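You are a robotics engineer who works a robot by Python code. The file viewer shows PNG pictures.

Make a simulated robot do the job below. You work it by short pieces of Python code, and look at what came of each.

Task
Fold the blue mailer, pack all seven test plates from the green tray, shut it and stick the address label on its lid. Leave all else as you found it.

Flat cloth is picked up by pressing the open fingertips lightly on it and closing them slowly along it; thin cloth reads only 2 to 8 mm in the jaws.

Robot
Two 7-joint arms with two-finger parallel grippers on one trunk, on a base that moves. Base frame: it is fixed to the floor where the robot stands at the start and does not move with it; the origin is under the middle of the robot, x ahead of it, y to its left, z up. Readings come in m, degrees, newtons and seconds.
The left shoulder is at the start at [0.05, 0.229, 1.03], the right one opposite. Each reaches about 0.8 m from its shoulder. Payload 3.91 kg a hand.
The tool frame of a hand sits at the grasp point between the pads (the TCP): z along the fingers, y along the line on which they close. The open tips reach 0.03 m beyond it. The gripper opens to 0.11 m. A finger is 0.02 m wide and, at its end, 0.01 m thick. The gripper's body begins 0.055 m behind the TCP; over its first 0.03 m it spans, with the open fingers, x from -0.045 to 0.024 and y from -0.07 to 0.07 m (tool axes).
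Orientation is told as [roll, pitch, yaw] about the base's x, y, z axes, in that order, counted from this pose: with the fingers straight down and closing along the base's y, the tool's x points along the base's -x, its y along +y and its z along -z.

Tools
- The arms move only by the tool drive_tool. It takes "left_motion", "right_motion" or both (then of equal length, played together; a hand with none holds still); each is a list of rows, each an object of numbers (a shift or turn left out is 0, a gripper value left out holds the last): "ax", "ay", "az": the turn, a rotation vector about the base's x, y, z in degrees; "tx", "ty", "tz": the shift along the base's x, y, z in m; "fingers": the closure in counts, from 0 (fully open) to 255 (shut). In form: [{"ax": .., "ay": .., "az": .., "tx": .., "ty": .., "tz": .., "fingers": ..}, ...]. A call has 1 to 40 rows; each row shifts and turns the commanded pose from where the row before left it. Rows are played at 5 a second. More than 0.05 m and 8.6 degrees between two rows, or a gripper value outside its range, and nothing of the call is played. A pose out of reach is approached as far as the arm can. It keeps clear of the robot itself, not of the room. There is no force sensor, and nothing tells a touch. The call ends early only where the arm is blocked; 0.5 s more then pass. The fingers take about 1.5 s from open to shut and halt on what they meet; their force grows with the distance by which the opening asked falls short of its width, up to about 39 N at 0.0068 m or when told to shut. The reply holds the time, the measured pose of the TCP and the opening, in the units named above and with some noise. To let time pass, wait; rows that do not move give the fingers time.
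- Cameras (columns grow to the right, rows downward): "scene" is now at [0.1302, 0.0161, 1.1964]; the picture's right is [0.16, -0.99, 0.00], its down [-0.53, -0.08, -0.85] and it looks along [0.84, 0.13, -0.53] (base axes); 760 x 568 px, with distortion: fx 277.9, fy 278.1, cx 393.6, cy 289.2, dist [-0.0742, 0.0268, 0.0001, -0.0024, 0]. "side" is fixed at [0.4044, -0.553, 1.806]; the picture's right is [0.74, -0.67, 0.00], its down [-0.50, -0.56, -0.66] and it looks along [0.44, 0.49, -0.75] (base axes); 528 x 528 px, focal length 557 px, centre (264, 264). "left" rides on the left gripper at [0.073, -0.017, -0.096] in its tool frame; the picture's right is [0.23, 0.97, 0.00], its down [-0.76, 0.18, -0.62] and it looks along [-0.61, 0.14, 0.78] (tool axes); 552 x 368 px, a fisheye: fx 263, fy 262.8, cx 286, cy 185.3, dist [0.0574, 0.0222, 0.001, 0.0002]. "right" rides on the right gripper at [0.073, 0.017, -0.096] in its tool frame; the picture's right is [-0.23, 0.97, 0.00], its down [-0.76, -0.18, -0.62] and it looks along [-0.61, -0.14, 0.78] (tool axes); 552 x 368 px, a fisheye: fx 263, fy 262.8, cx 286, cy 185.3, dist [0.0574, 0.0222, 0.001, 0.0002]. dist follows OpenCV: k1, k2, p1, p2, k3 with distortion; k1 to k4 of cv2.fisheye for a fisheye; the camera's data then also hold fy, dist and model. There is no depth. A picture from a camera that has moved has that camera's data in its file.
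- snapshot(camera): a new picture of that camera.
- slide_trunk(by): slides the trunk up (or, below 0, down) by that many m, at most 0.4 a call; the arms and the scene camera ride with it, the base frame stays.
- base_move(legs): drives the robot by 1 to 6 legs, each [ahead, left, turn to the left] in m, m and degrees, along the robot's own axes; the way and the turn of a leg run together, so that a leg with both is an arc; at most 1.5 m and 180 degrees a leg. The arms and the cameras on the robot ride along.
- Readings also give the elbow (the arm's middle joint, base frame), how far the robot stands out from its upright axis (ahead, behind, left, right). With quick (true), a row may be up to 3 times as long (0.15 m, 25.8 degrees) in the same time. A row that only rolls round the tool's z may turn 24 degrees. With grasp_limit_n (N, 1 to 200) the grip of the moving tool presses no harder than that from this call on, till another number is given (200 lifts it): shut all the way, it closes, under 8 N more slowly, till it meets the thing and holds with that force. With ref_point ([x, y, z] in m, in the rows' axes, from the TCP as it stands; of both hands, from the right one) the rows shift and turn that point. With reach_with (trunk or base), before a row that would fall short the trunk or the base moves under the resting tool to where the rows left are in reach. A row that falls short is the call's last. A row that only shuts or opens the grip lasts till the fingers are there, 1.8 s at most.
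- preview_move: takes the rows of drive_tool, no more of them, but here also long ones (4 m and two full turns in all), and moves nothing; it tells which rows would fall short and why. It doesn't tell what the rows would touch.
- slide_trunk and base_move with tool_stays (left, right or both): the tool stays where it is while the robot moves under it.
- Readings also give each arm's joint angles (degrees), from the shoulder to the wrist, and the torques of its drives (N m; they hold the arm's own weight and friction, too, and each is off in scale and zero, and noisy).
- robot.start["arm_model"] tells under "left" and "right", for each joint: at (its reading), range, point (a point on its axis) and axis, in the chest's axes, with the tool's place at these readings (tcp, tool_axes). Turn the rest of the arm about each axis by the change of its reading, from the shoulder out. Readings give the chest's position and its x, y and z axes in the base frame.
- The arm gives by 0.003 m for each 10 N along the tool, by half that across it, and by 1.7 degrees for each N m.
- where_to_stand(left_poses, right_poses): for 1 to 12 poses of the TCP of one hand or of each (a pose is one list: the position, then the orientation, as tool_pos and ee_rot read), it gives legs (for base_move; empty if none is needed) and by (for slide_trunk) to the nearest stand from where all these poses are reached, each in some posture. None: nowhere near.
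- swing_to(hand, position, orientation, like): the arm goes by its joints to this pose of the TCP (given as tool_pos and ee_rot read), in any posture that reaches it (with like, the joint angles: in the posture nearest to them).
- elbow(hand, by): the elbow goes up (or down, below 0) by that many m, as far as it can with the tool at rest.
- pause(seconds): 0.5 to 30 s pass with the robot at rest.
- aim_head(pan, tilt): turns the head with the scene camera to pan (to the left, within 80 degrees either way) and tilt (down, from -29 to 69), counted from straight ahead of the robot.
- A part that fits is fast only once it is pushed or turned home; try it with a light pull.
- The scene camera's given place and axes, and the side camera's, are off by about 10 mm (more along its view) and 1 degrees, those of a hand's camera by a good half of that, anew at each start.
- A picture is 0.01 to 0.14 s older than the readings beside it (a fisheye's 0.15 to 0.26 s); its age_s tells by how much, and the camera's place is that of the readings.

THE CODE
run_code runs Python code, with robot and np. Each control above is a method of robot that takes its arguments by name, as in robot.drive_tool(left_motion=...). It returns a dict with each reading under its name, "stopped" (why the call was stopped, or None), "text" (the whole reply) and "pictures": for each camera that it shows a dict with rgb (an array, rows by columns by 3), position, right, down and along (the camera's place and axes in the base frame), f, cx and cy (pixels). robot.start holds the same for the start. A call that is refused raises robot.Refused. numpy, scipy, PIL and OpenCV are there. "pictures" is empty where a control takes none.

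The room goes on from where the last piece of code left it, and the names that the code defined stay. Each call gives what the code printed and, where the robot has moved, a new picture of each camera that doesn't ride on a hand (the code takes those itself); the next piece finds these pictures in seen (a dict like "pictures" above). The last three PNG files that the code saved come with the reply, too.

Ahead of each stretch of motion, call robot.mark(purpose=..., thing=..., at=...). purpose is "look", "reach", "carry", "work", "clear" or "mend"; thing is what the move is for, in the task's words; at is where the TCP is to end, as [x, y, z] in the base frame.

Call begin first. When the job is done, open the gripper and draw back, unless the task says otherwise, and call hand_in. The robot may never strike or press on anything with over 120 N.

Request:
begin()

```text
The code runs in /workdir/runs/start0.
time_s: 0.0
left_tool_pos: [0.398, 0.2228, 1.0269]
left_ee_rot: [0.0, 0.0, 0.0]
left_finger_gap: 0.11
left_joint angles: [102.7, 49.6, -70.2, 107.0, 108.0, -115.2, 62.9]
left_joint torques: [11.4, -1.24, 5.4, -1.47, 0.09, -0.08, -0.07]
left_elbow: [0.2565, 0.4515, 1.0854]
right_tool_pos: [0.4078, -0.0813, 1.0745]
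right_ee_rot: [0.0, -0.1, -0.1]
right_finger_gap: 0.11
right_joint angles: [109.0, 23.7, -70.8, 91.8, -69.9, 115.2, -104.2]
right_joint torques: [13.61, 0.26, 5.47, -2.95, 0.01, -0.05, 0.02]
right_elbow: [0.3204, -0.3349, 1.1354]
trunk travel left (down, up): [-0.25, 0.253]
robot x, y, heading: [0.0018, -0.0016, -0.0]
stands out: [0.453, 0.295, 0.522, 0.404]
chest position: [-0.0006, -0.0009, 1.029]
chest axes: [[1.0, 0.0, 0.0], [0.0, 1.0, 0.0], [0.0, 0.0, 1.0]]
head pan, tilt: [9.0, 32.2]
at 0 s; pictures: scene, side
```

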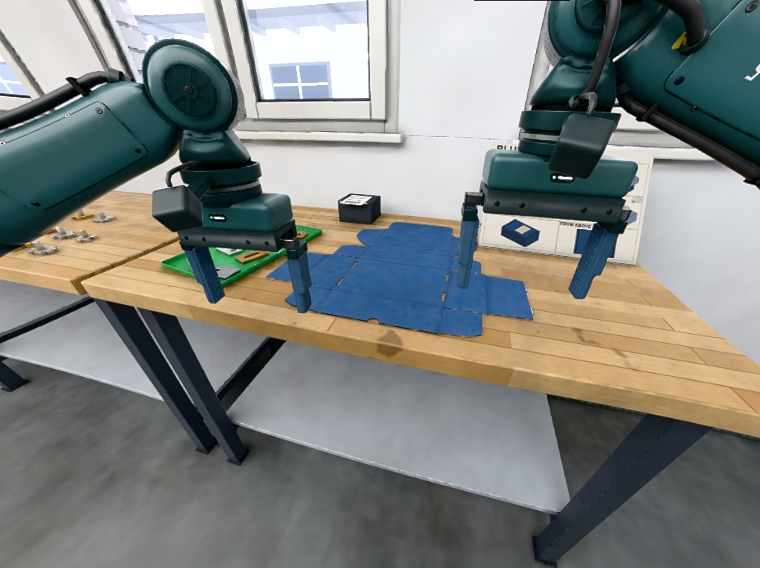

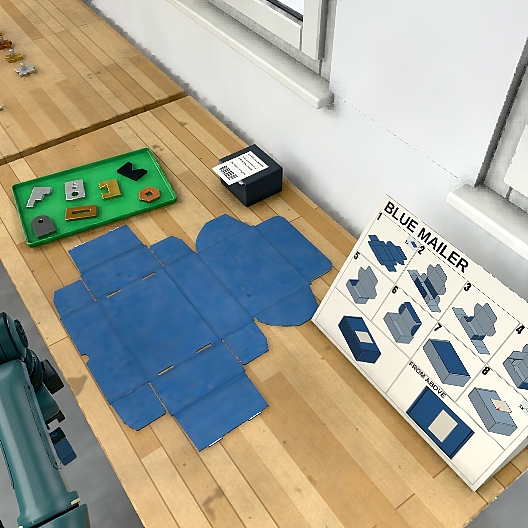

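```python
import numpy as np, cv2
from PIL import Image
print(robot.start.keys())
print(robot.start['arm_model'])
for k,v in robot.start['pictures'].items():
    print(k,{a:(b if a!='rgb' else b.shape) for a,b in v.items()})
def save(img,name,box=None,s=1):
    if box: img=img[box[1]:box[3],box[0]:box[2]]
    img=cv2.resize(img,None,fx=s,fy=s,interpolation=cv2.INTER_CUBIC)
    Image.fromarray(img).save(name)
P0=robot.start['pictures']
save(P0['side']['rgb'],'a.png',(300,180,528,500),4)
save(P0['side']['rgb'],'b.png',(0,130,350,470),3)
save(P0['scene']['rgb'],'c.png',(140,130,660,360),3)
```

```text
dict_keys(['stopped', 'text', 'time_s', 'left_tool_pos', 'left_ee_rot', 'left_finger_gap', 'left_joint angles', 'left_joint torques', 'left_elbow', 'right_tool_pos', 'right_ee_rot', 'right_finger_gap', 'right_joint angles', 'right_joint torques', 'right_elbow', 'trunk travel left (down, up)', 'robot x, y, heading', 'stands out', 'chest position', 'chest axes', 'head pan, tilt', 'pictures', 'arm_model'])
{'left': {'at': [102.73, 49.65, -70.24, 106.96, 107.98, -115.17, 62.87], 'range': [[-66.0, 170.0], [-23.0, 147.0], [-147.0, 147.0], [2.0, 144.0], [-164.0, 164.0], [-115.0, 115.0], [-172.0, 172.0]], 'point': [[0.05, 0.1646, 0.0], [0.05, 0.229, 0.0], [0.1087, 0.2999, 0.0133], [0.2583, 0.4531, 0.054], [0.3137, 0.3868, 0.1004], [0.3981, 0.2226, 0.1871], [0.3981, 0.2225, 0.1321]], 'axis': [[0.0, -1.0, 0.0], [-0.2204, 0.0, 0.9754], [-0.6316, -0.7621, -0.1427], [0.4587, -0.2189, -0.8612], [-0.4137, 0.8051, -0.425], [-0.8896, -0.4567, 0.0007], [0.0008, 0.0001, 1.0]], 'slides': [False, False, False, False, False, False, False], 'tcp': [0.398, 0.2225, -0.0029], 'tool_axes': [[-1.0, -0.0009, 0.0008], [-0.0009, 1.0, -0.0001], [-0.0008, -0.0001, -1.0]]}, 'right': {'at': [108.98, 23.71, -70.75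, 91.82, -69.94, 115.16, -104.22], 'range': [[-66.0, 170.0], [-23.0, 147.0], [-147.0, 147.0], [2.0, 144.0], [-164.0, 164.0], [-115.0, 115.0], [-172.0, 172.0]], 'point': [[0.05, -0.1646, 0.0], [0.05, -0.229, 0.0], [0.1305, -0.2664, 0.0277], [0.3234, -0.3363, 0.101], [0.3624, -0.2597, 0.1481], [0.4081, -0.0808, 0.2349], [0.4082, -0.0808, 0.1799]], 'axis': [[0.0, -1.0, 0.0], [0.3252, 0.0, -0.9456], [0.8658, -0.402, 0.2978], [-0.4324, -0.3019, 0.8497], [0.2241, 0.8768, 0.4255], [-0.9687, 0.2481, -0.0011], [0.0012, 0.0001, -1.0]], 'slides': [False, False, False, False, False, False, False], 'tcp': [0.4084, -0.0808, 0.0449], 'tool_axes': [[-1.0, 0.0025, -0.0012], [0.0025, 1.0, 0.0001], [0.0012, 0.0001, -1.0]]}}
scene {'position': array([0.1302, 0.0161, 1.1964]), 'right': array([ 0.1571, -0.9876,  0.    ]), 'down': array([-0.5267, -0.0838, -0.8459]), 'along': array([ 0.8354,  0.1329, -0.5333]), 'f': 277.9, 'cx': 393.6, 'cy': 289.2, 'fy': 278.1, 'dist': array([-0.0742,  0.0268,  0.0001, -0.0024,  0.    ]), 'model': 'radial', 'age_s': 0.053, 'rgb': (568, 760, 3)}
right {'position': array([ 0.3359, -0.0638,  1.1702]), 'right': array([ 2.296e-01,  9.733e-01, -6.000e-04]), 'down': array([ 0.7602, -0.179 ,  0.6246]), 'along': array([ 0.6078, -0.1438, -0.781 ]), 'f': 263.0, 'cx': 286.0, 'cy': 185.3, 'fy': 262.8, 'dist': array([0.0574, 0.0222, 0.001 , 0.0002]), 'model': 'fisheye', 'age_s': 0.224, 'rgb': (368, 552, 3)}
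left {'position': array([0.3263, 0.2057, 1.1221]), 'right': array([-0.228 ,  0.9736,  0.001 ]), 'down': array([0.7619, 0.1778, 0.6228]), 'along': array([ 0.6063,  0.1427, -0.7823]), 'f': 263.0, 'cx': 286.0, 'cy': 185.3, 'fy': 262.8, 'dist': array([0.0574, 0.0222, 0.001 , 0.0002]), 'model': 'fisheye', 'age_s': 0.194, 'rgb': (368, 552, 3)}
side {'position': array([ 0.4044, -0.553 ,  1.806 ]), 'right': array([ 0.7444, -0.6677,  0.    ]), 'down': array([-0.4998, -0.5572, -0.6632]), 'along': array([ 0.4428,  0.4937, -0.7485]), 'f': 557.0, 'cx': 264.0, 'cy': 264.0, 'age_s': 0.053, 'rgb': (528, 528, 3)}
at 0 s; pictures: a.png, b.png, c.png
```

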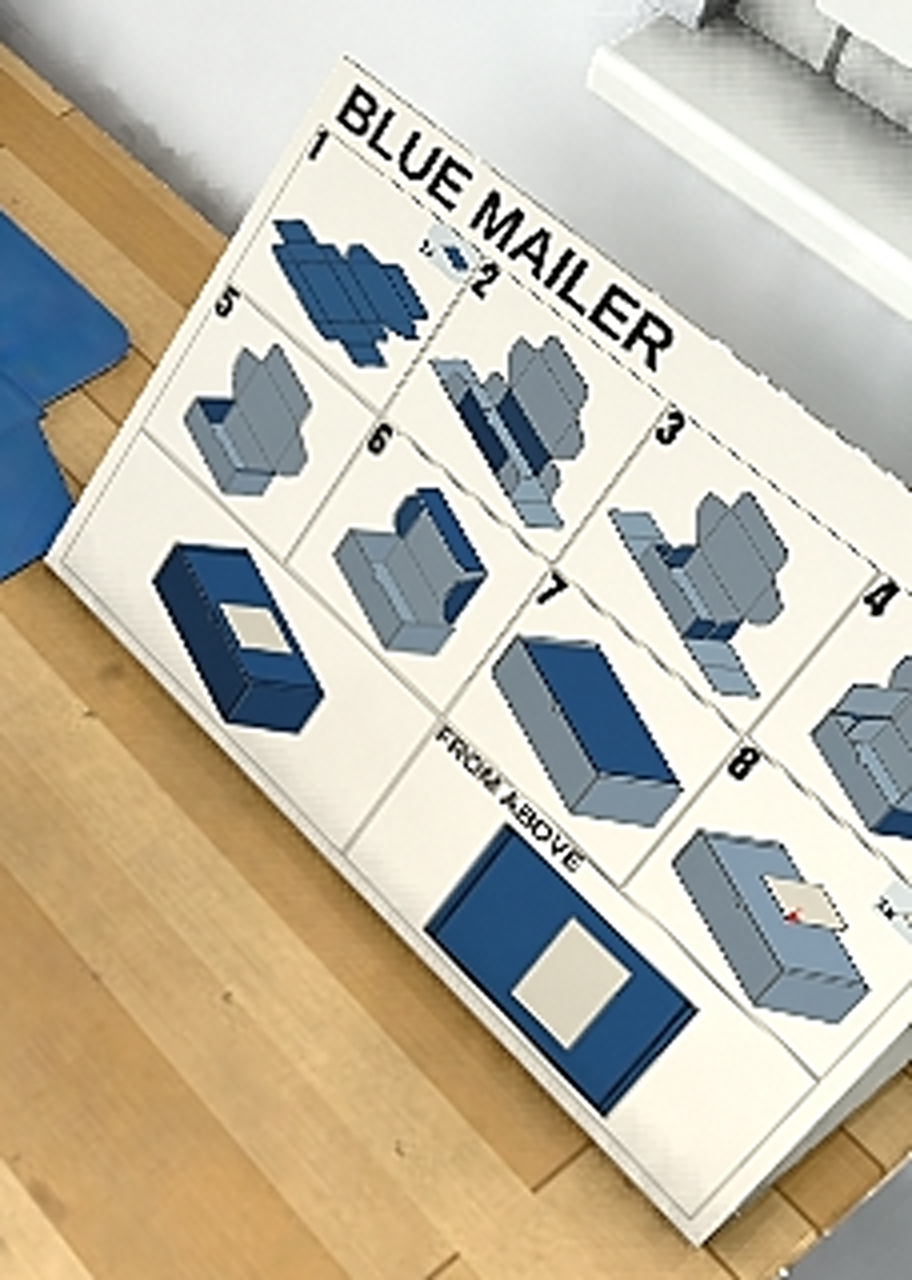

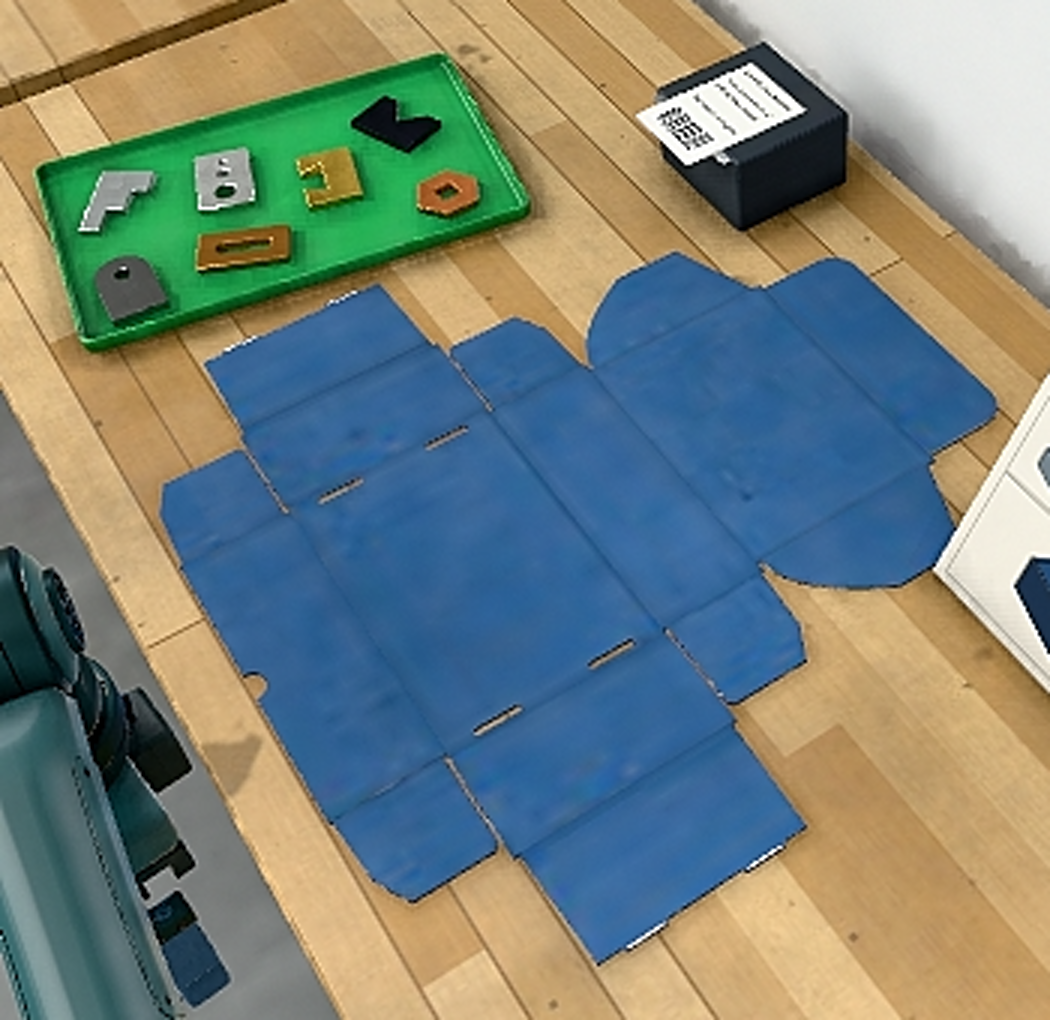

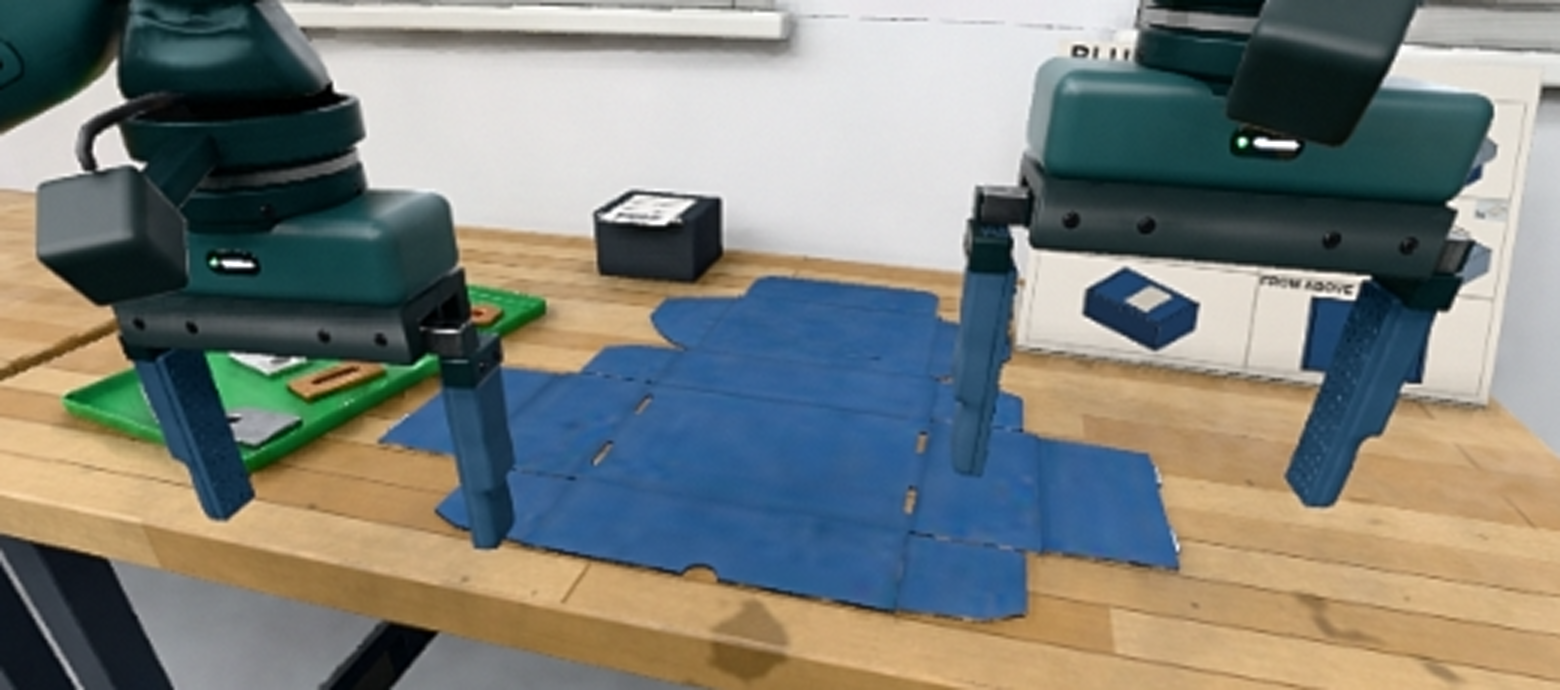

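```python
save(P0['left']['rgb'],'a.png',None,2.5)
save(P0['right']['rgb'],'b.png',None,2.5)
ims=[robot.snapshot(camera='side')['pictures']['side']['rgb'].astype(float) for i in range(8)]
side_avg=np.mean(ims,0).astype(np.uint8)
src=np.float32([[300+345/4,180+57/4],[300+47/4,180+560/4],[300+700/4,180+1245/4],[0,0]])
# approximate 4th corner by line intersection
def inter(a,b,c,d):
    l1=np.cross([*a,1],[*b,1]); l2=np.cross([*c,1],[*d,1]); p=np.cross(l1,l2); return p[:2]/p[2]
src[3]=inter(src[0],(300+912/4,180+455/4),src[2],(300+912/4,180+1020/4))
H=cv2.getPerspectiveTransform(src,np.float32([[0,0],[0,1000],[1400,1000],[1400,0]]))
Image.fromarray(cv2.warpPerspective(side_avg,H,(1400,1000),flags=cv2.INTER_CUBIC)).save('c.png')
```

```text
at 0 s; pictures: a.png, b.png, c.png
```

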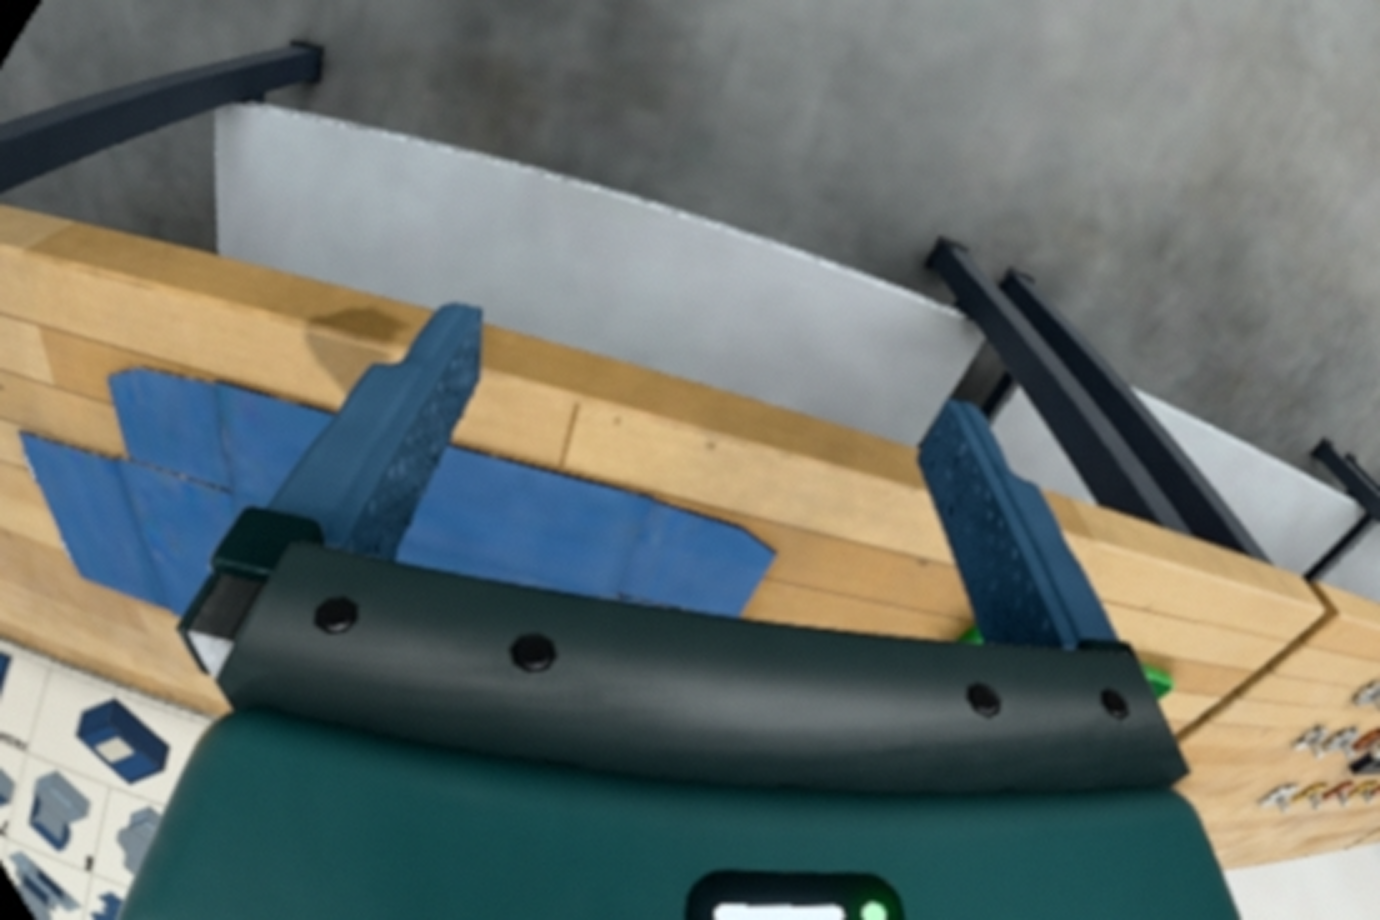

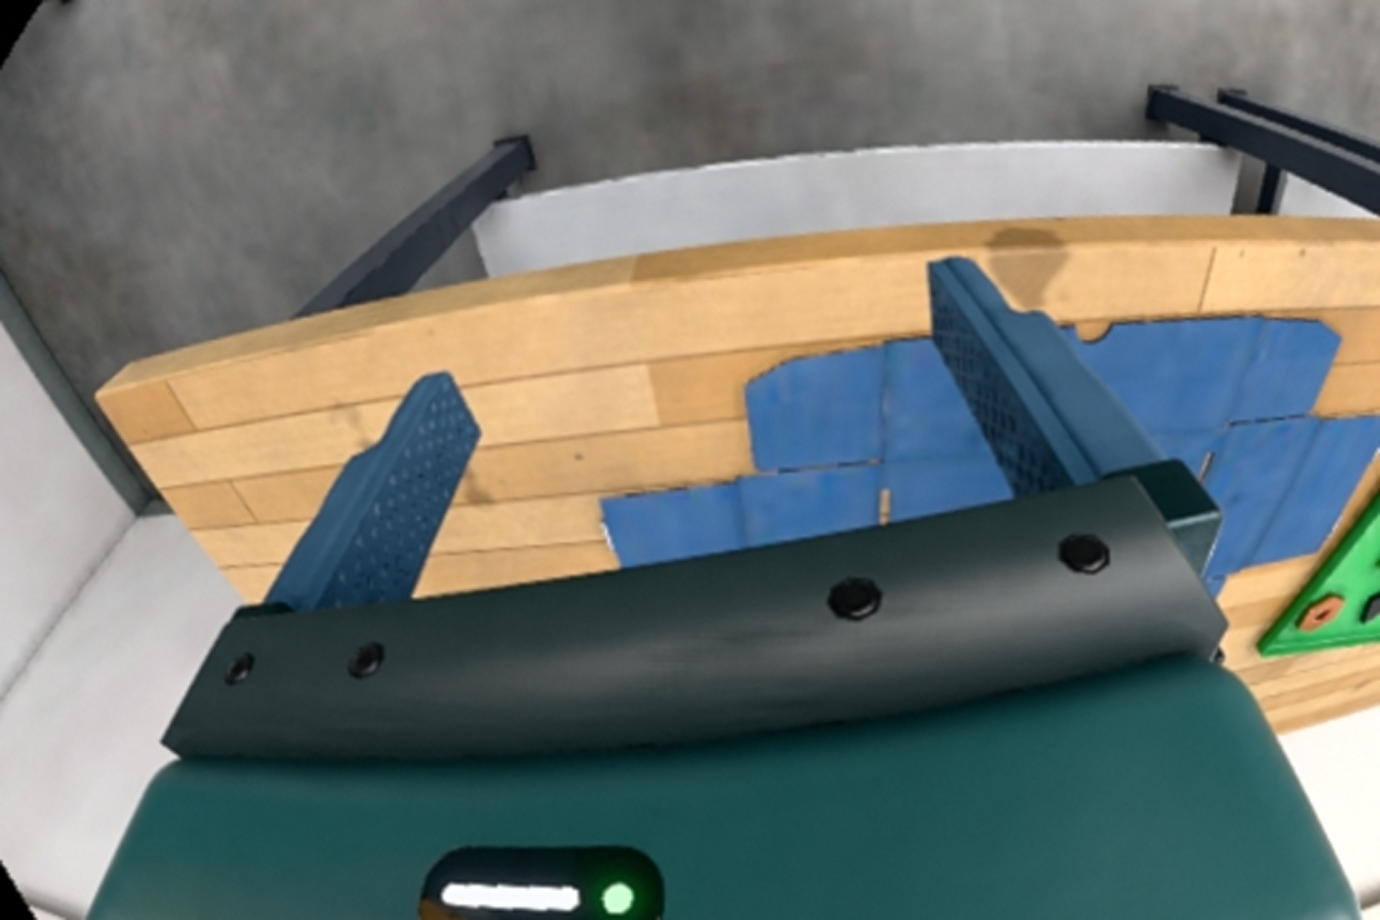

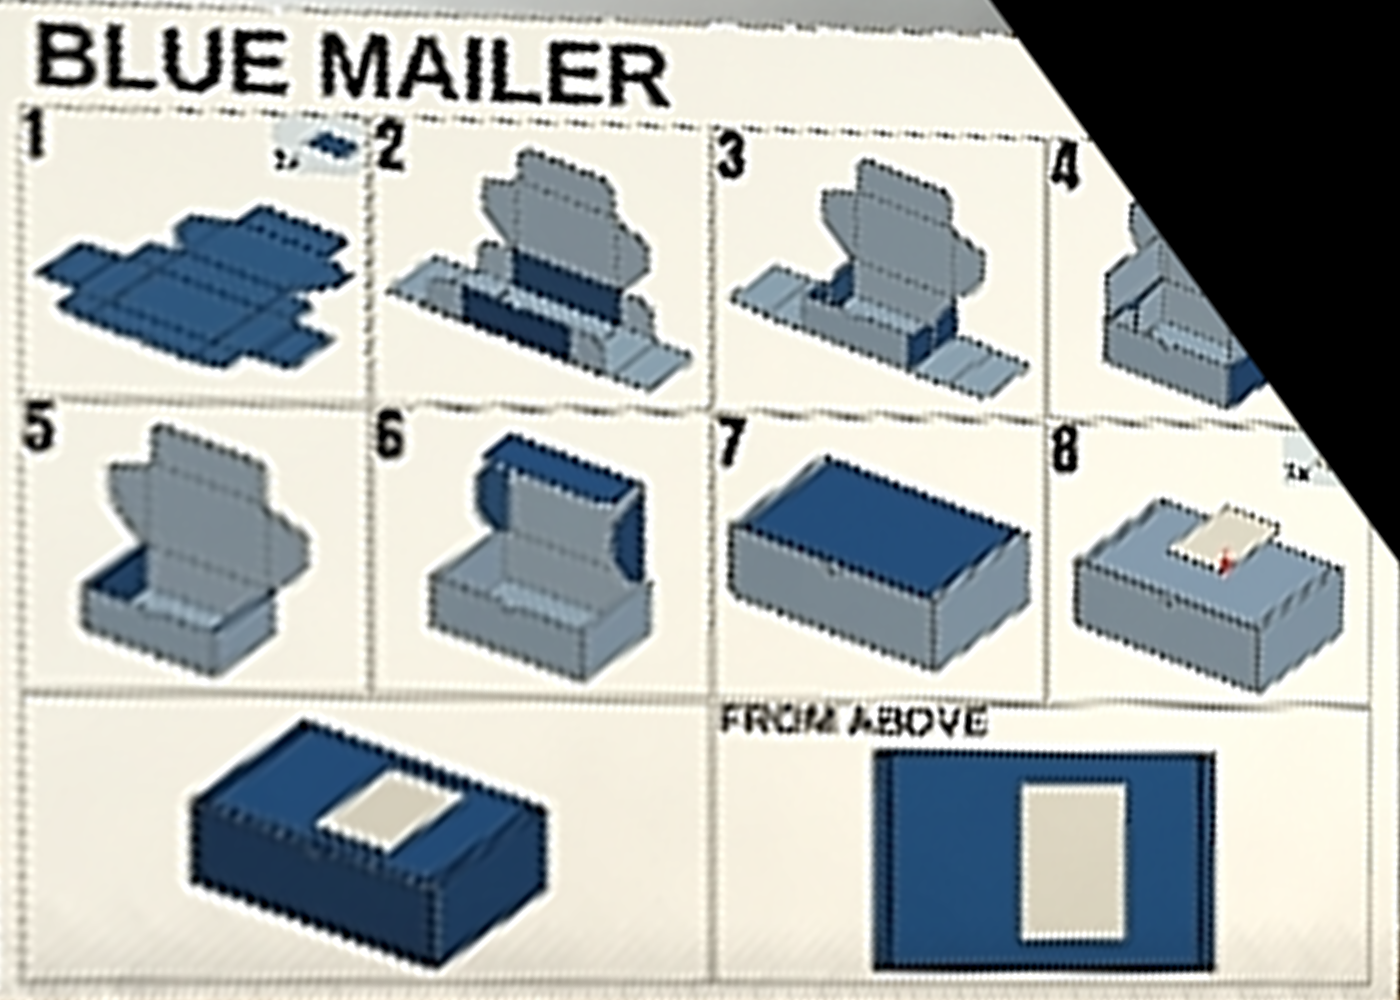

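```python
from scipy.spatial.transform import Rotation as Rot
from scipy.optimize import least_squares
def Rcam(c):
    R=np.array([c['right'],c['down'],c['along']],float)
    u,s,vt=np.linalg.svd(R); return u@vt
def proj(c,X):
    X=np.atleast_2d(np.array(X,float)); p=(X-c['position'])@Rcam(c).T
    fx=c['f']; fy=c.get('fy',fx); m=c.get('model')
    if m=='fisheye':
        r=np.hypot(p[:,0],p[:,1])+1e-12; th=np.arctan2(r,p[:,2]); k=c['dist']
        td=th*(1+k[0]*th**2+k[1]*th**4+k[2]*th**6+k[3]*th**8)
        x=p[:,0]/r*td; y=p[:,1]/r*td
    else:
        z=np.maximum(p[:,2],1e-3); x=p[:,0]/z; y=p[:,1]/z
        if m=='radial':
            k1,k2,p1,p2,k3=c['dist']; r2=x*x+y*y; f=1+k1*r2+k2*r2**2+k3*r2**3
            x,y=x*f+2*p1*x*y+p2*(r2+2*x*x), y*f+p1*(r2+2*y*y)+2*p2*x*y
    return np.stack([fx*x+c['cx'],fy*y+c['cy']],1)
def ray(c,uv):
    fx=c['f']; fy=c.get('fy',fx); m=c.get('model')
    x=(uv[0]-c['cx'])/fx; y=(uv[1]-c['cy'])/fy
    if m=='fisheye':
        td=np.hypot(x,y)+1e-12; k=c['dist']; th=td
        for i in range(30): th=td/(1+k[0]*th**2+k[1]*th**4+k[2]*th**6+k[3]*th**8)*0.5+th*0.5
        d=np.array([x/td*np.sin(th),y/td*np.sin(th),np.cos(th)])
    else:
        if m=='radial':
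            k1,k2,p1,p2,k3=c['dist']; x0,y0=x,y
            for i in range(40):
                r2=x*x+y*y; f=1+k1*r2+k2*r2**2+k3*r2**3
                x,y=(x0-2*p1*x*y-p2*(r2+2*x*x))/f,(y0-p1*(r2+2*y*y)-2*p2*x*y)/f
        d=np.array([x,y,1.]); d/=np.linalg.norm(d)
    return Rcam(c).T@d
def onz(c,uv,z):
    d=ray(c,uv); return c['position']+d*(z-c['position'][2])/d[2]
def tri(obs):
    A=np.zeros((3,3)); b=np.zeros(3)
    for c,uv in obs:
        d=ray(c,uv); M=np.eye(3)-np.outer(d,d); A+=M; b+=M@c['position']
    X=np.linalg.solve(A,b)
    return X,[np.round(proj(c,X)[0]-uv,1) for c,uv in obs]
def unc(p,o=(0,0),s=1): return np.array([(p[0]+.5)/s-.5+o[0],(p[1]+.5)/s-.5+o[1]])
np.set_printoptions(precision=4,suppress=True,linewidth=160)
sd=lambda p:(P0['side'],unc(p,(0,130),3)); sc=lambda p:(P0['scene'],unc(p,(140,130),3))
lf=lambda p:(P0['left'],unc(p,(0,0),2.5)); rt=lambda p:(P0['right'],unc(p,(0,0),2.5))
OBS={'A':[sd((598,965)),sc((1177,568)),lf((20,431)),rt((601,498))],
'B':[sd((806,827)),sc((1148,453)),lf((82,577))],
'C':[sd((205,362)),sc((380,440))],
'E':[sd((447,757)),sc((910,534)),lf((232,492)),rt((882,460))],
'notch':[sd((260,683)),sc((700,570)),rt((1093,336))],
'earL':[sd((163,485)),sc((436,510)),lf((776,551)),rt((1341,337))],
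'slotFR':[sd((498,720)),sc((911,499)),rt((885,506))],
'slotFL':[sd((341,490)),sc((602,452))],
'slotBL':[sd((447,437)),sc((643,404))],
'slotBR':[sd((612,654)),sc((922,441))],
'disp':[sd((742,229)),sc((697,283))]}
for k,o in OBS.items(): print(k,*tri(o))
```

```text
A [ 0.5833 -0.1867  0.8728] [array([0.3, 1.7]), array([ 2.3, -2.8]), array([ 0.6, -5.2]), array([5. , 2.3])]
B [ 0.7314 -0.1995  0.8741] [array([-0.3, -0.2]), array([ 1.1, -2.4]), array([ 1.6, -2.8])]
C [0.6528 0.4069 0.8658] [array([-1.3, -1.7]), array([1.7, 1.2])]
E [ 0.5946 -0.0162  0.8717] [array([0.1, 1.8]), array([ 2.7, -2.2]), array([ 2.1, -5. ]), array([4.7, 2.7])]
notch [0.538  0.1179 0.8607] [array([0.9, 1.2]), array([1.6, 1.2]), array([4.5, 1. ])]
earL [0.5657 0.3041 0.8715] [array([-1. ,  1.4]), array([ 5. , -0.2]), array([ 6. , -2.7]), array([2.4, 3.1])]
slotFR [ 0.6347 -0.0151  0.8671] [array([0.6, 2.5]), array([1.6, 0.4]), array([4.9, 1.4])]
slotFL [0.6638 0.2252 0.8659] [array([-0.6, -1.1]), array([0.9, 0.8])]
slotBL [0.7491 0.2166 0.8653] [array([-0.5, -1.1]), array([0.8, 0.7])]
slotBR [ 0.722  -0.0195  0.8673] [array([0. , 0.2]), array([-0.1, -0.1])]
disp [1.0572 0.2393 0.868 ] [array([-0.4, -0.7]), array([0.4, 0.4])]
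at 0 s; pictures: none, as the robot has not moved
```

```python
def corr(c,p):
    c=dict(c); R=Rcam(c); R2=Rot.from_rotvec(p[3:6]).as_matrix()@R
    c['position']=c['position']+R.T@p[:3]; c['right'],c['down'],c['along']=R2; return c
names=['side','scene','left','right']
idm={id(P0[n]):i for i,n in enumerate(names)}
keys=list(OBS)
X0=np.array([tri(OBS[k])[0][:2] for k in keys])
def res(v):
    cams=[corr(P0[n],v[6*i:6*i+6]) for i,n in enumerate(names)]
    z=v[24]; X=v[25:].reshape(-1,2); r=[]
    for k,x in zip(keys,X):
        for c,uv in OBS[k]:
            r+=list((proj(cams[idm[id(c)]],[*x,z-(0.002 if k=='disp' else 0)])[0]-uv)/0.7)
    for i in range(4):
        s=1 if i<2 else .55
        r+=list(v[6*i:6*i+3]/(0.007*s))+list(v[6*i+3:6*i+6]/(np.radians(.7)*s))
    return np.array(r)
S=least_squares(res,np.r_[np.zeros(24),.866,X0.ravel()],loss='soft_l1')
print(S.x[:24].reshape(4,6),S.x[24]); print(dict(zip(keys,S.x[25:].reshape(-1,2)))); print(np.round(S.fun,1))
J=S.jac; print(np.sqrt(np.diag(np.linalg.inv(J.T@J)))[24:28])
CC={n:S.x[6*i:6*i+6].copy() for i,n in enumerate(names)}
ZT=S.x[24]
def ortho(c,img,z,xr,yr,res=0.0005,grid=0.05):
    xs=np.arange(xr[1],xr[0],-res); ys=np.arange(yr[1],yr[0],-res)
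    Xg,Yg=np.meshgrid(xs,ys,indexing='ij')
    uv=proj(c,np.stack([Xg.ravel(),Yg.ravel(),np.full(Xg.size,z)],1)).astype(np.float32)
    o=cv2.remap(img,uv[:,0].reshape(Xg.shape),uv[:,1].reshape(Xg.shape),cv2.INTER_CUBIC)
    if grid:
        for x in np.arange(np.ceil(xr[0]/grid)*grid,xr[1],grid):
            r=int(round((xr[1]-x)/res)); cv2.putText(o,'%.2f'%x,(0,r),0,.45,(255,0,0),1)
            for y in np.arange(np.ceil(yr[0]/grid)*grid,yr[1],grid):
                cc=int(round((yr[1]-y)/res)); cv2.drawMarker(o,(cc,r),(255,0,0),0,7,1); cv2.putText(o,'%.2f'%y,(cc-15,12),0,.45,(255,0,0),1)
    return o
Image.fromarray(ortho(corr(P0['side'],CC['side']),side_avg,ZT,(0.45,1.2),(-0.3,0.7),0.00065)).save('a.png')
```

```text
[[ 0.0024  0.0005 -0.001   0.0059  0.0034  0.001 ]
 [ 0.0067 -0.0023  0.0084  0.0024 -0.0091  0.0078]
 [ 0.001  -0.0059 -0.0049 -0.0038 -0.0005 -0.0079]
 [ 0.0032  0.0014  0.0013  0.0035 -0.0005 -0.0012]] 0.8742145773324191
{'A': array([ 0.5797, -0.1897]), 'B': array([ 0.7256, -0.2054]), 'C': array([0.6425, 0.3838]), 'E': array([ 0.5901, -0.0205]), 'notch': array([0.5301, 0.1055]), 'earL': array([0.5611, 0.2955]), 'slotFR': array([ 0.6285, -0.021 ]), 'slotFL': array([0.6538, 0.2082]), 'slotBL': array([0.7372, 0.1993]), 'slotBR': array([ 0.7134, -0.0294]), 'disp': array([1.043 , 0.2242])}
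[ 0.2 -0.4  0.2 -0.1 -0.2 -0.1  0.1 -0.4 -0.  -0.   0.4  0.3  0.3  0.1 -0.2 -0.2  0.2  0.2  0.1 -0.  -0.5 -0.8 -0.3 -0.6  0.   0.1 -0.1 -0.2  0.4 -0.5  0.1
 -0.3 -0.1  0.3 -0.1  0.1  0.2  0.3 -0.4  0.1  0.1  0.8 -0.4  0.6  0.2  0.7 -0.1 -0.3  0.2  0.3 -0.4 -0.2  0.5 -0.3  0.2  0.1 -0.2  0.1  0.3  0.4 -0.6 -0.
  0.3  0.1 -0.1  0.5  0.3  0.1  1.  -0.3  1.2  0.2 -0.7  0.6  0.2 -1.5 -1.3 -0.6 -0.1 -1.2  0.8  0.4  0.3  0.5 -0.1 -0.2]
[0.005  0.0048 0.0038 0.0057]
at 0 s; pictures: a.png
```

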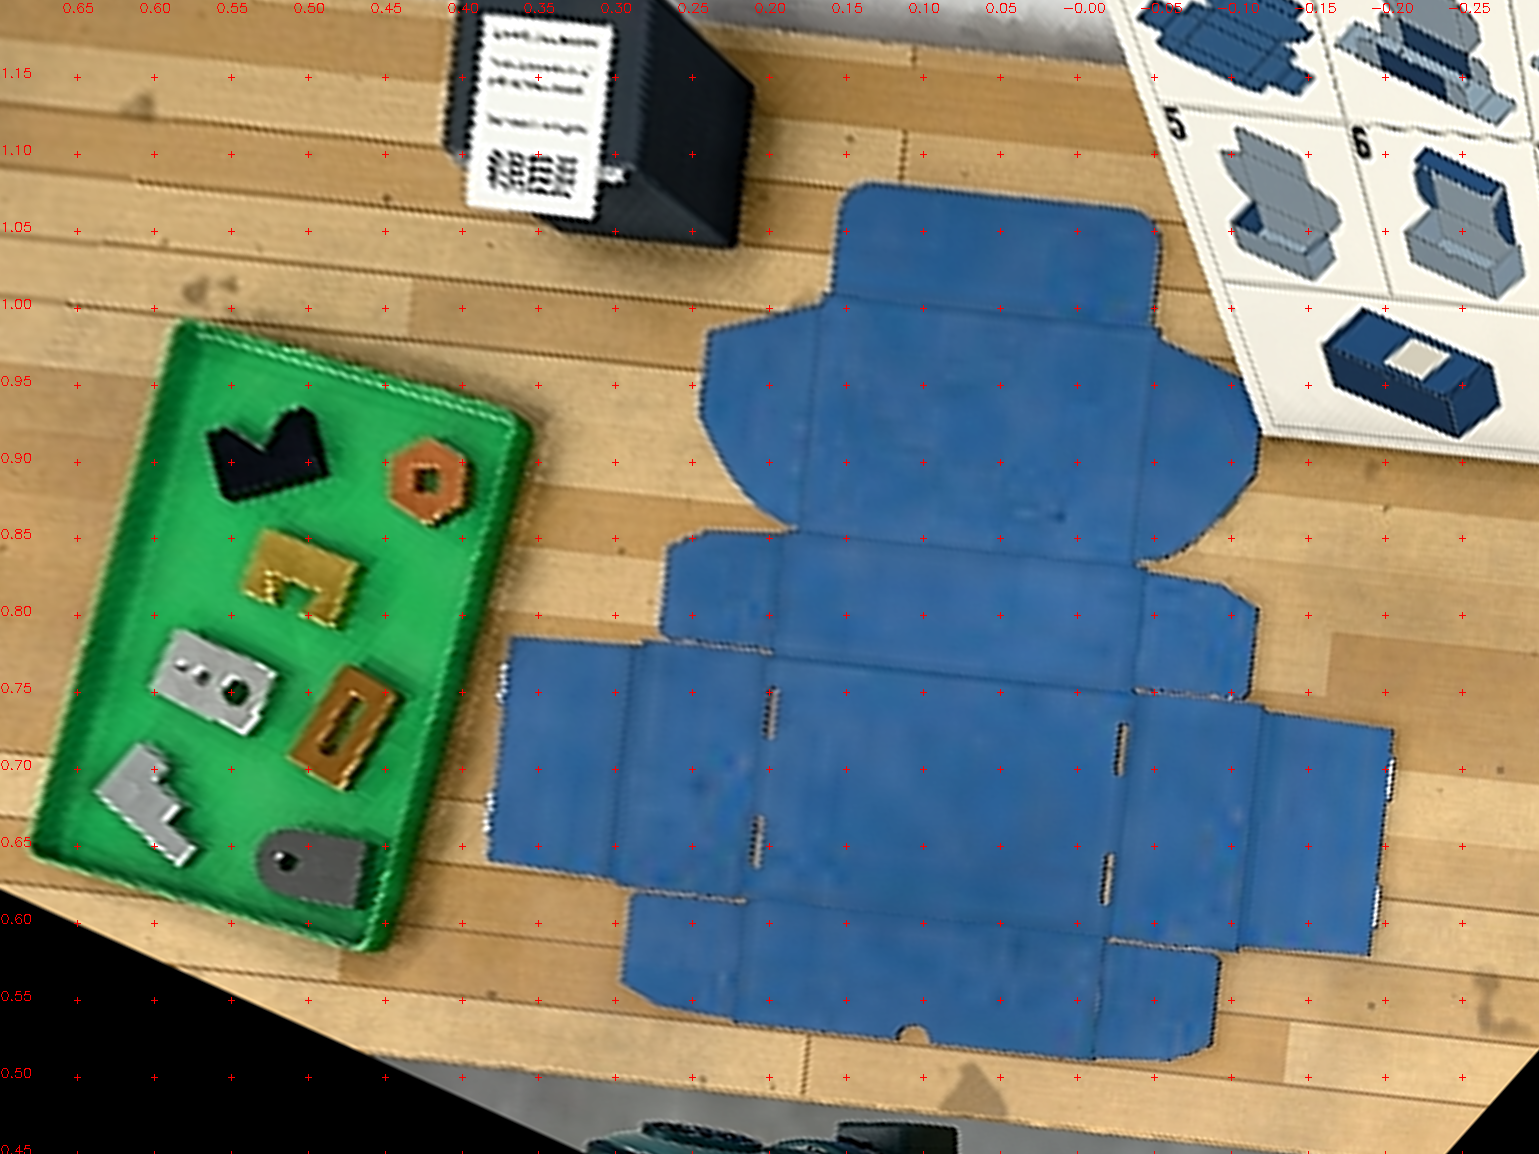

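```python
def Rz(a): return Rot.from_euler('z',a,degrees=True).as_matrix()
def Ry(a): return Rot.from_euler('y',a,degrees=True).as_matrix()
def Rx(a): return Rot.from_euler('x',a,degrees=True).as_matrix()
def orthoF(c,img,O,R,ur,vr,res=0.0005,grid=0.02):
    us=np.arange(ur[1],ur[0],-res); vs=np.arange(vr[1],vr[0],-res)
    U,V=np.meshgrid(us,vs,indexing='ij')
    X=np.stack([U.ravel(),V.ravel(),0*U.ravel()],1)@R.T+O
    uv=proj(c,X).astype(np.float32)
    o=cv2.remap(img,uv[:,0].reshape(U.shape),uv[:,1].reshape(U.shape),cv2.INTER_CUBIC)
    if grid:
        for x in np.arange(np.ceil(ur[0]/grid)*grid,ur[1],grid):
            r=int(round((ur[1]-x)/res)); cv2.putText(o,'%d'%round(x*1000),(0,r+4),0,.4,(255,0,0),1)
            for y in np.arange(np.ceil(vr[0]/grid)*grid,vr[1],grid):
                cc=int(round((vr[1]-y)/res)); cv2.circle(o,(cc,r),1,(255,0,0),-1); cv2.putText(o,'%d'%round(y*1000),(cc-12,12),0,.4,(255,0,0),1)
    return o
cs=corr(P0['side'],CC['side']); cn=corr(P0['scene'],CC['scene'])
O=np.array([0.6832,0.0893,ZT]); 
o=orthoF(cs,side_avg,O,Rz(-5.9),(-0.22,0.41),(-0.33,0.33),0.0005)
Image.fromarray(o).save('a.png')
print('shelf corner', tri([(cn,(569,519)),(corr(P0['left'],CC['left']),unc((216,103),(0,0),2.5)),(corr(P0['right'],CC['right']),unc((470,205),(0,0),2.5))]))
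for p in [(535,556),(237,465),(207,455)]: print('foot',onz(cn,p,0))
for p in [(84,283),(380,343),(700,408)]: print('edge',onz(cn,p,ZT-.002))
```

```text
shelf corner (array([ 0.5101, -0.4698,  0.2328]), [array([ 2.9, -2.5]), array([ 1.4, -1.7]), array([ 1.2, -0.4])])
foot [ 0.4705 -0.4235  0.    ]
foot [0.5738 0.7077 0.    ]
foot [0.5871 0.8559 0.    ]
edge [0.5465 0.7869 0.8722]
edge [0.4731 0.0817 0.8722]
edge [ 0.416  -0.372   0.8722]
at 0 s; pictures: a.png
```

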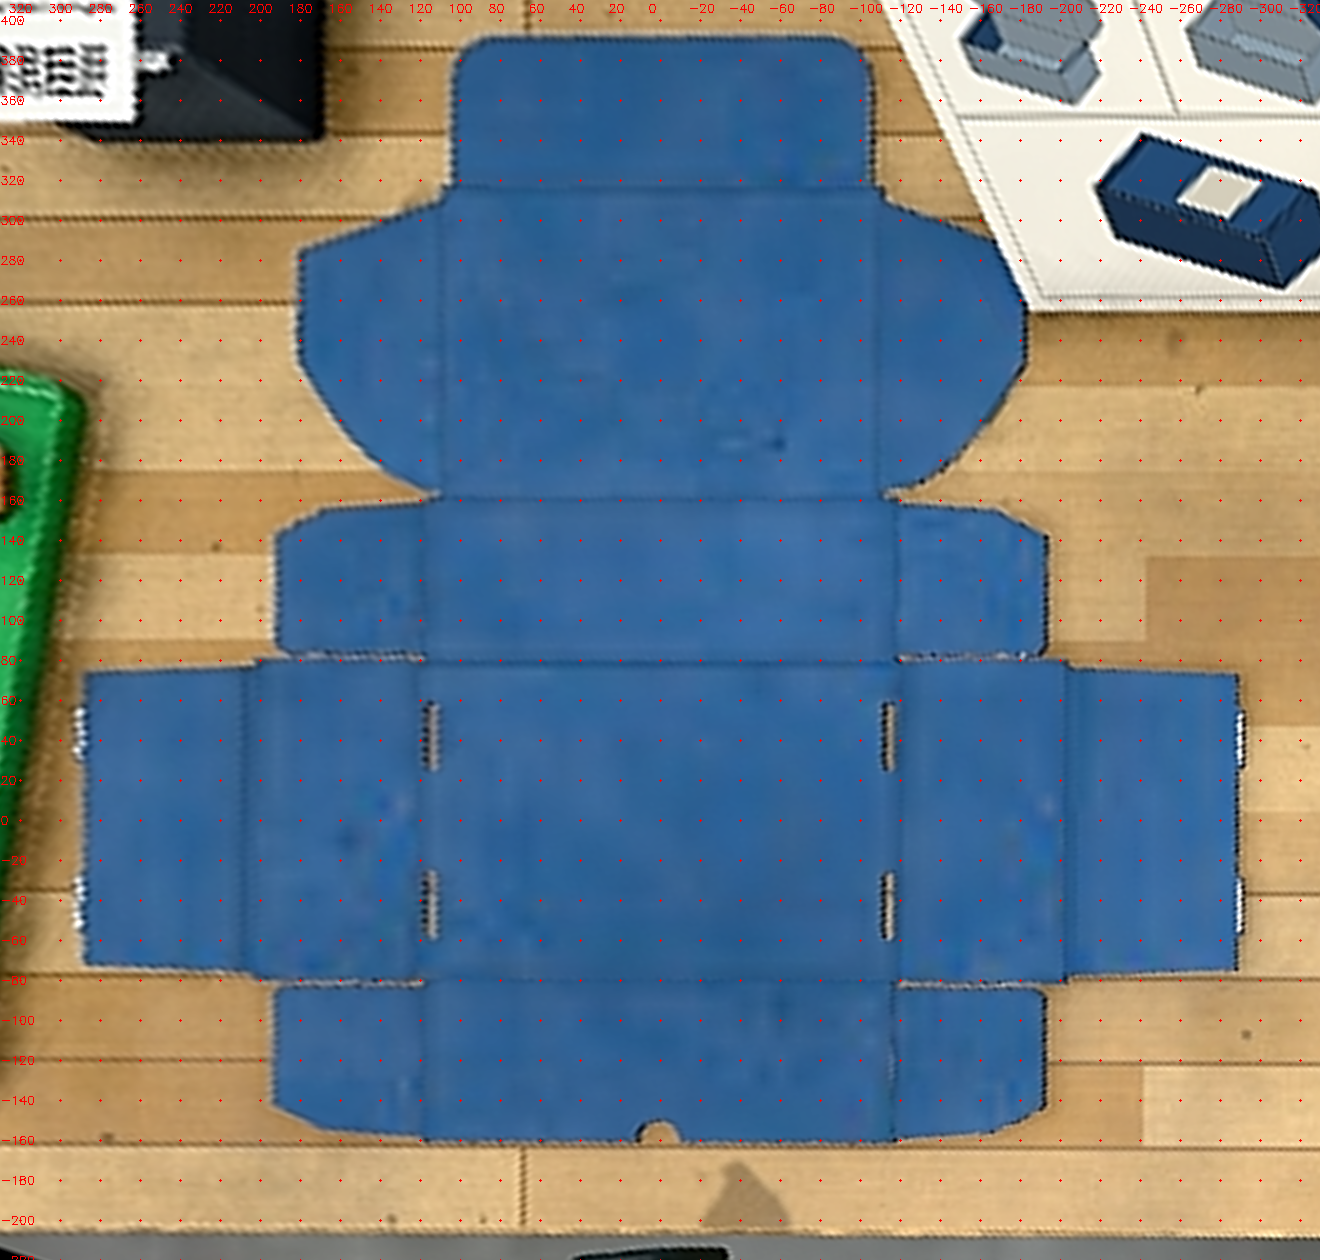

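```python
robot.mark(purpose='reach',thing='blue mailer',at=[0.40,0.22,1.18])
r=robot.slide_trunk(by=0.15)
r=robot.aim_head(pan=0,tilt=58)
print(r['text']); 
P1={n:robot.snapshot(camera=n)['pictures'][n] for n in names}
save(P1['scene']['rgb'],'a.png',None,2)
```

```text
time_s: 3.8
left_tool_pos: [0.3979, 0.2213, 1.1763]
left_ee_rot: [0.0, 0.0, 0.0]
left_finger_gap: 0.11
left_joint angles: [102.7, 49.6, -70.3, 107.0, 107.9, -115.1, 62.9]
left_joint torques: [11.45, -1.22, 5.35, -1.54, 0.09, -0.06, -0.06]
left_elbow: [0.2603, 0.4525, 1.2323]
right_tool_pos: [0.4082, -0.081, 1.2258]
right_ee_rot: [0.0, -0.1, -0.1]
right_finger_gap: 0.11
right_joint angles: [108.9, 23.7, -70.7, 91.9, -70.0, 115.2, -104.2]
right_joint torques: [13.56, 0.42, 5.7, -2.21, -0.04, -0.11, 0.02]
right_elbow: [0.3244, -0.334, 1.2824]
trunk travel left (down, up): [-0.4, 0.103]
robot x, y, heading: [0.0018, -0.0016, -0.0]
stands out: [0.453, 0.295, 0.522, 0.404]
chest position: [-0.001, 0.0006, 1.1806]
chest axes: [[1.0, 0.0, 0.0], [0.0, 1.0, 0.0], [0.0, 0.0, 1.0]]
head pan, tilt: [-0.1, 57.9]
at 4 s; pictures: scene, side, a.png
```

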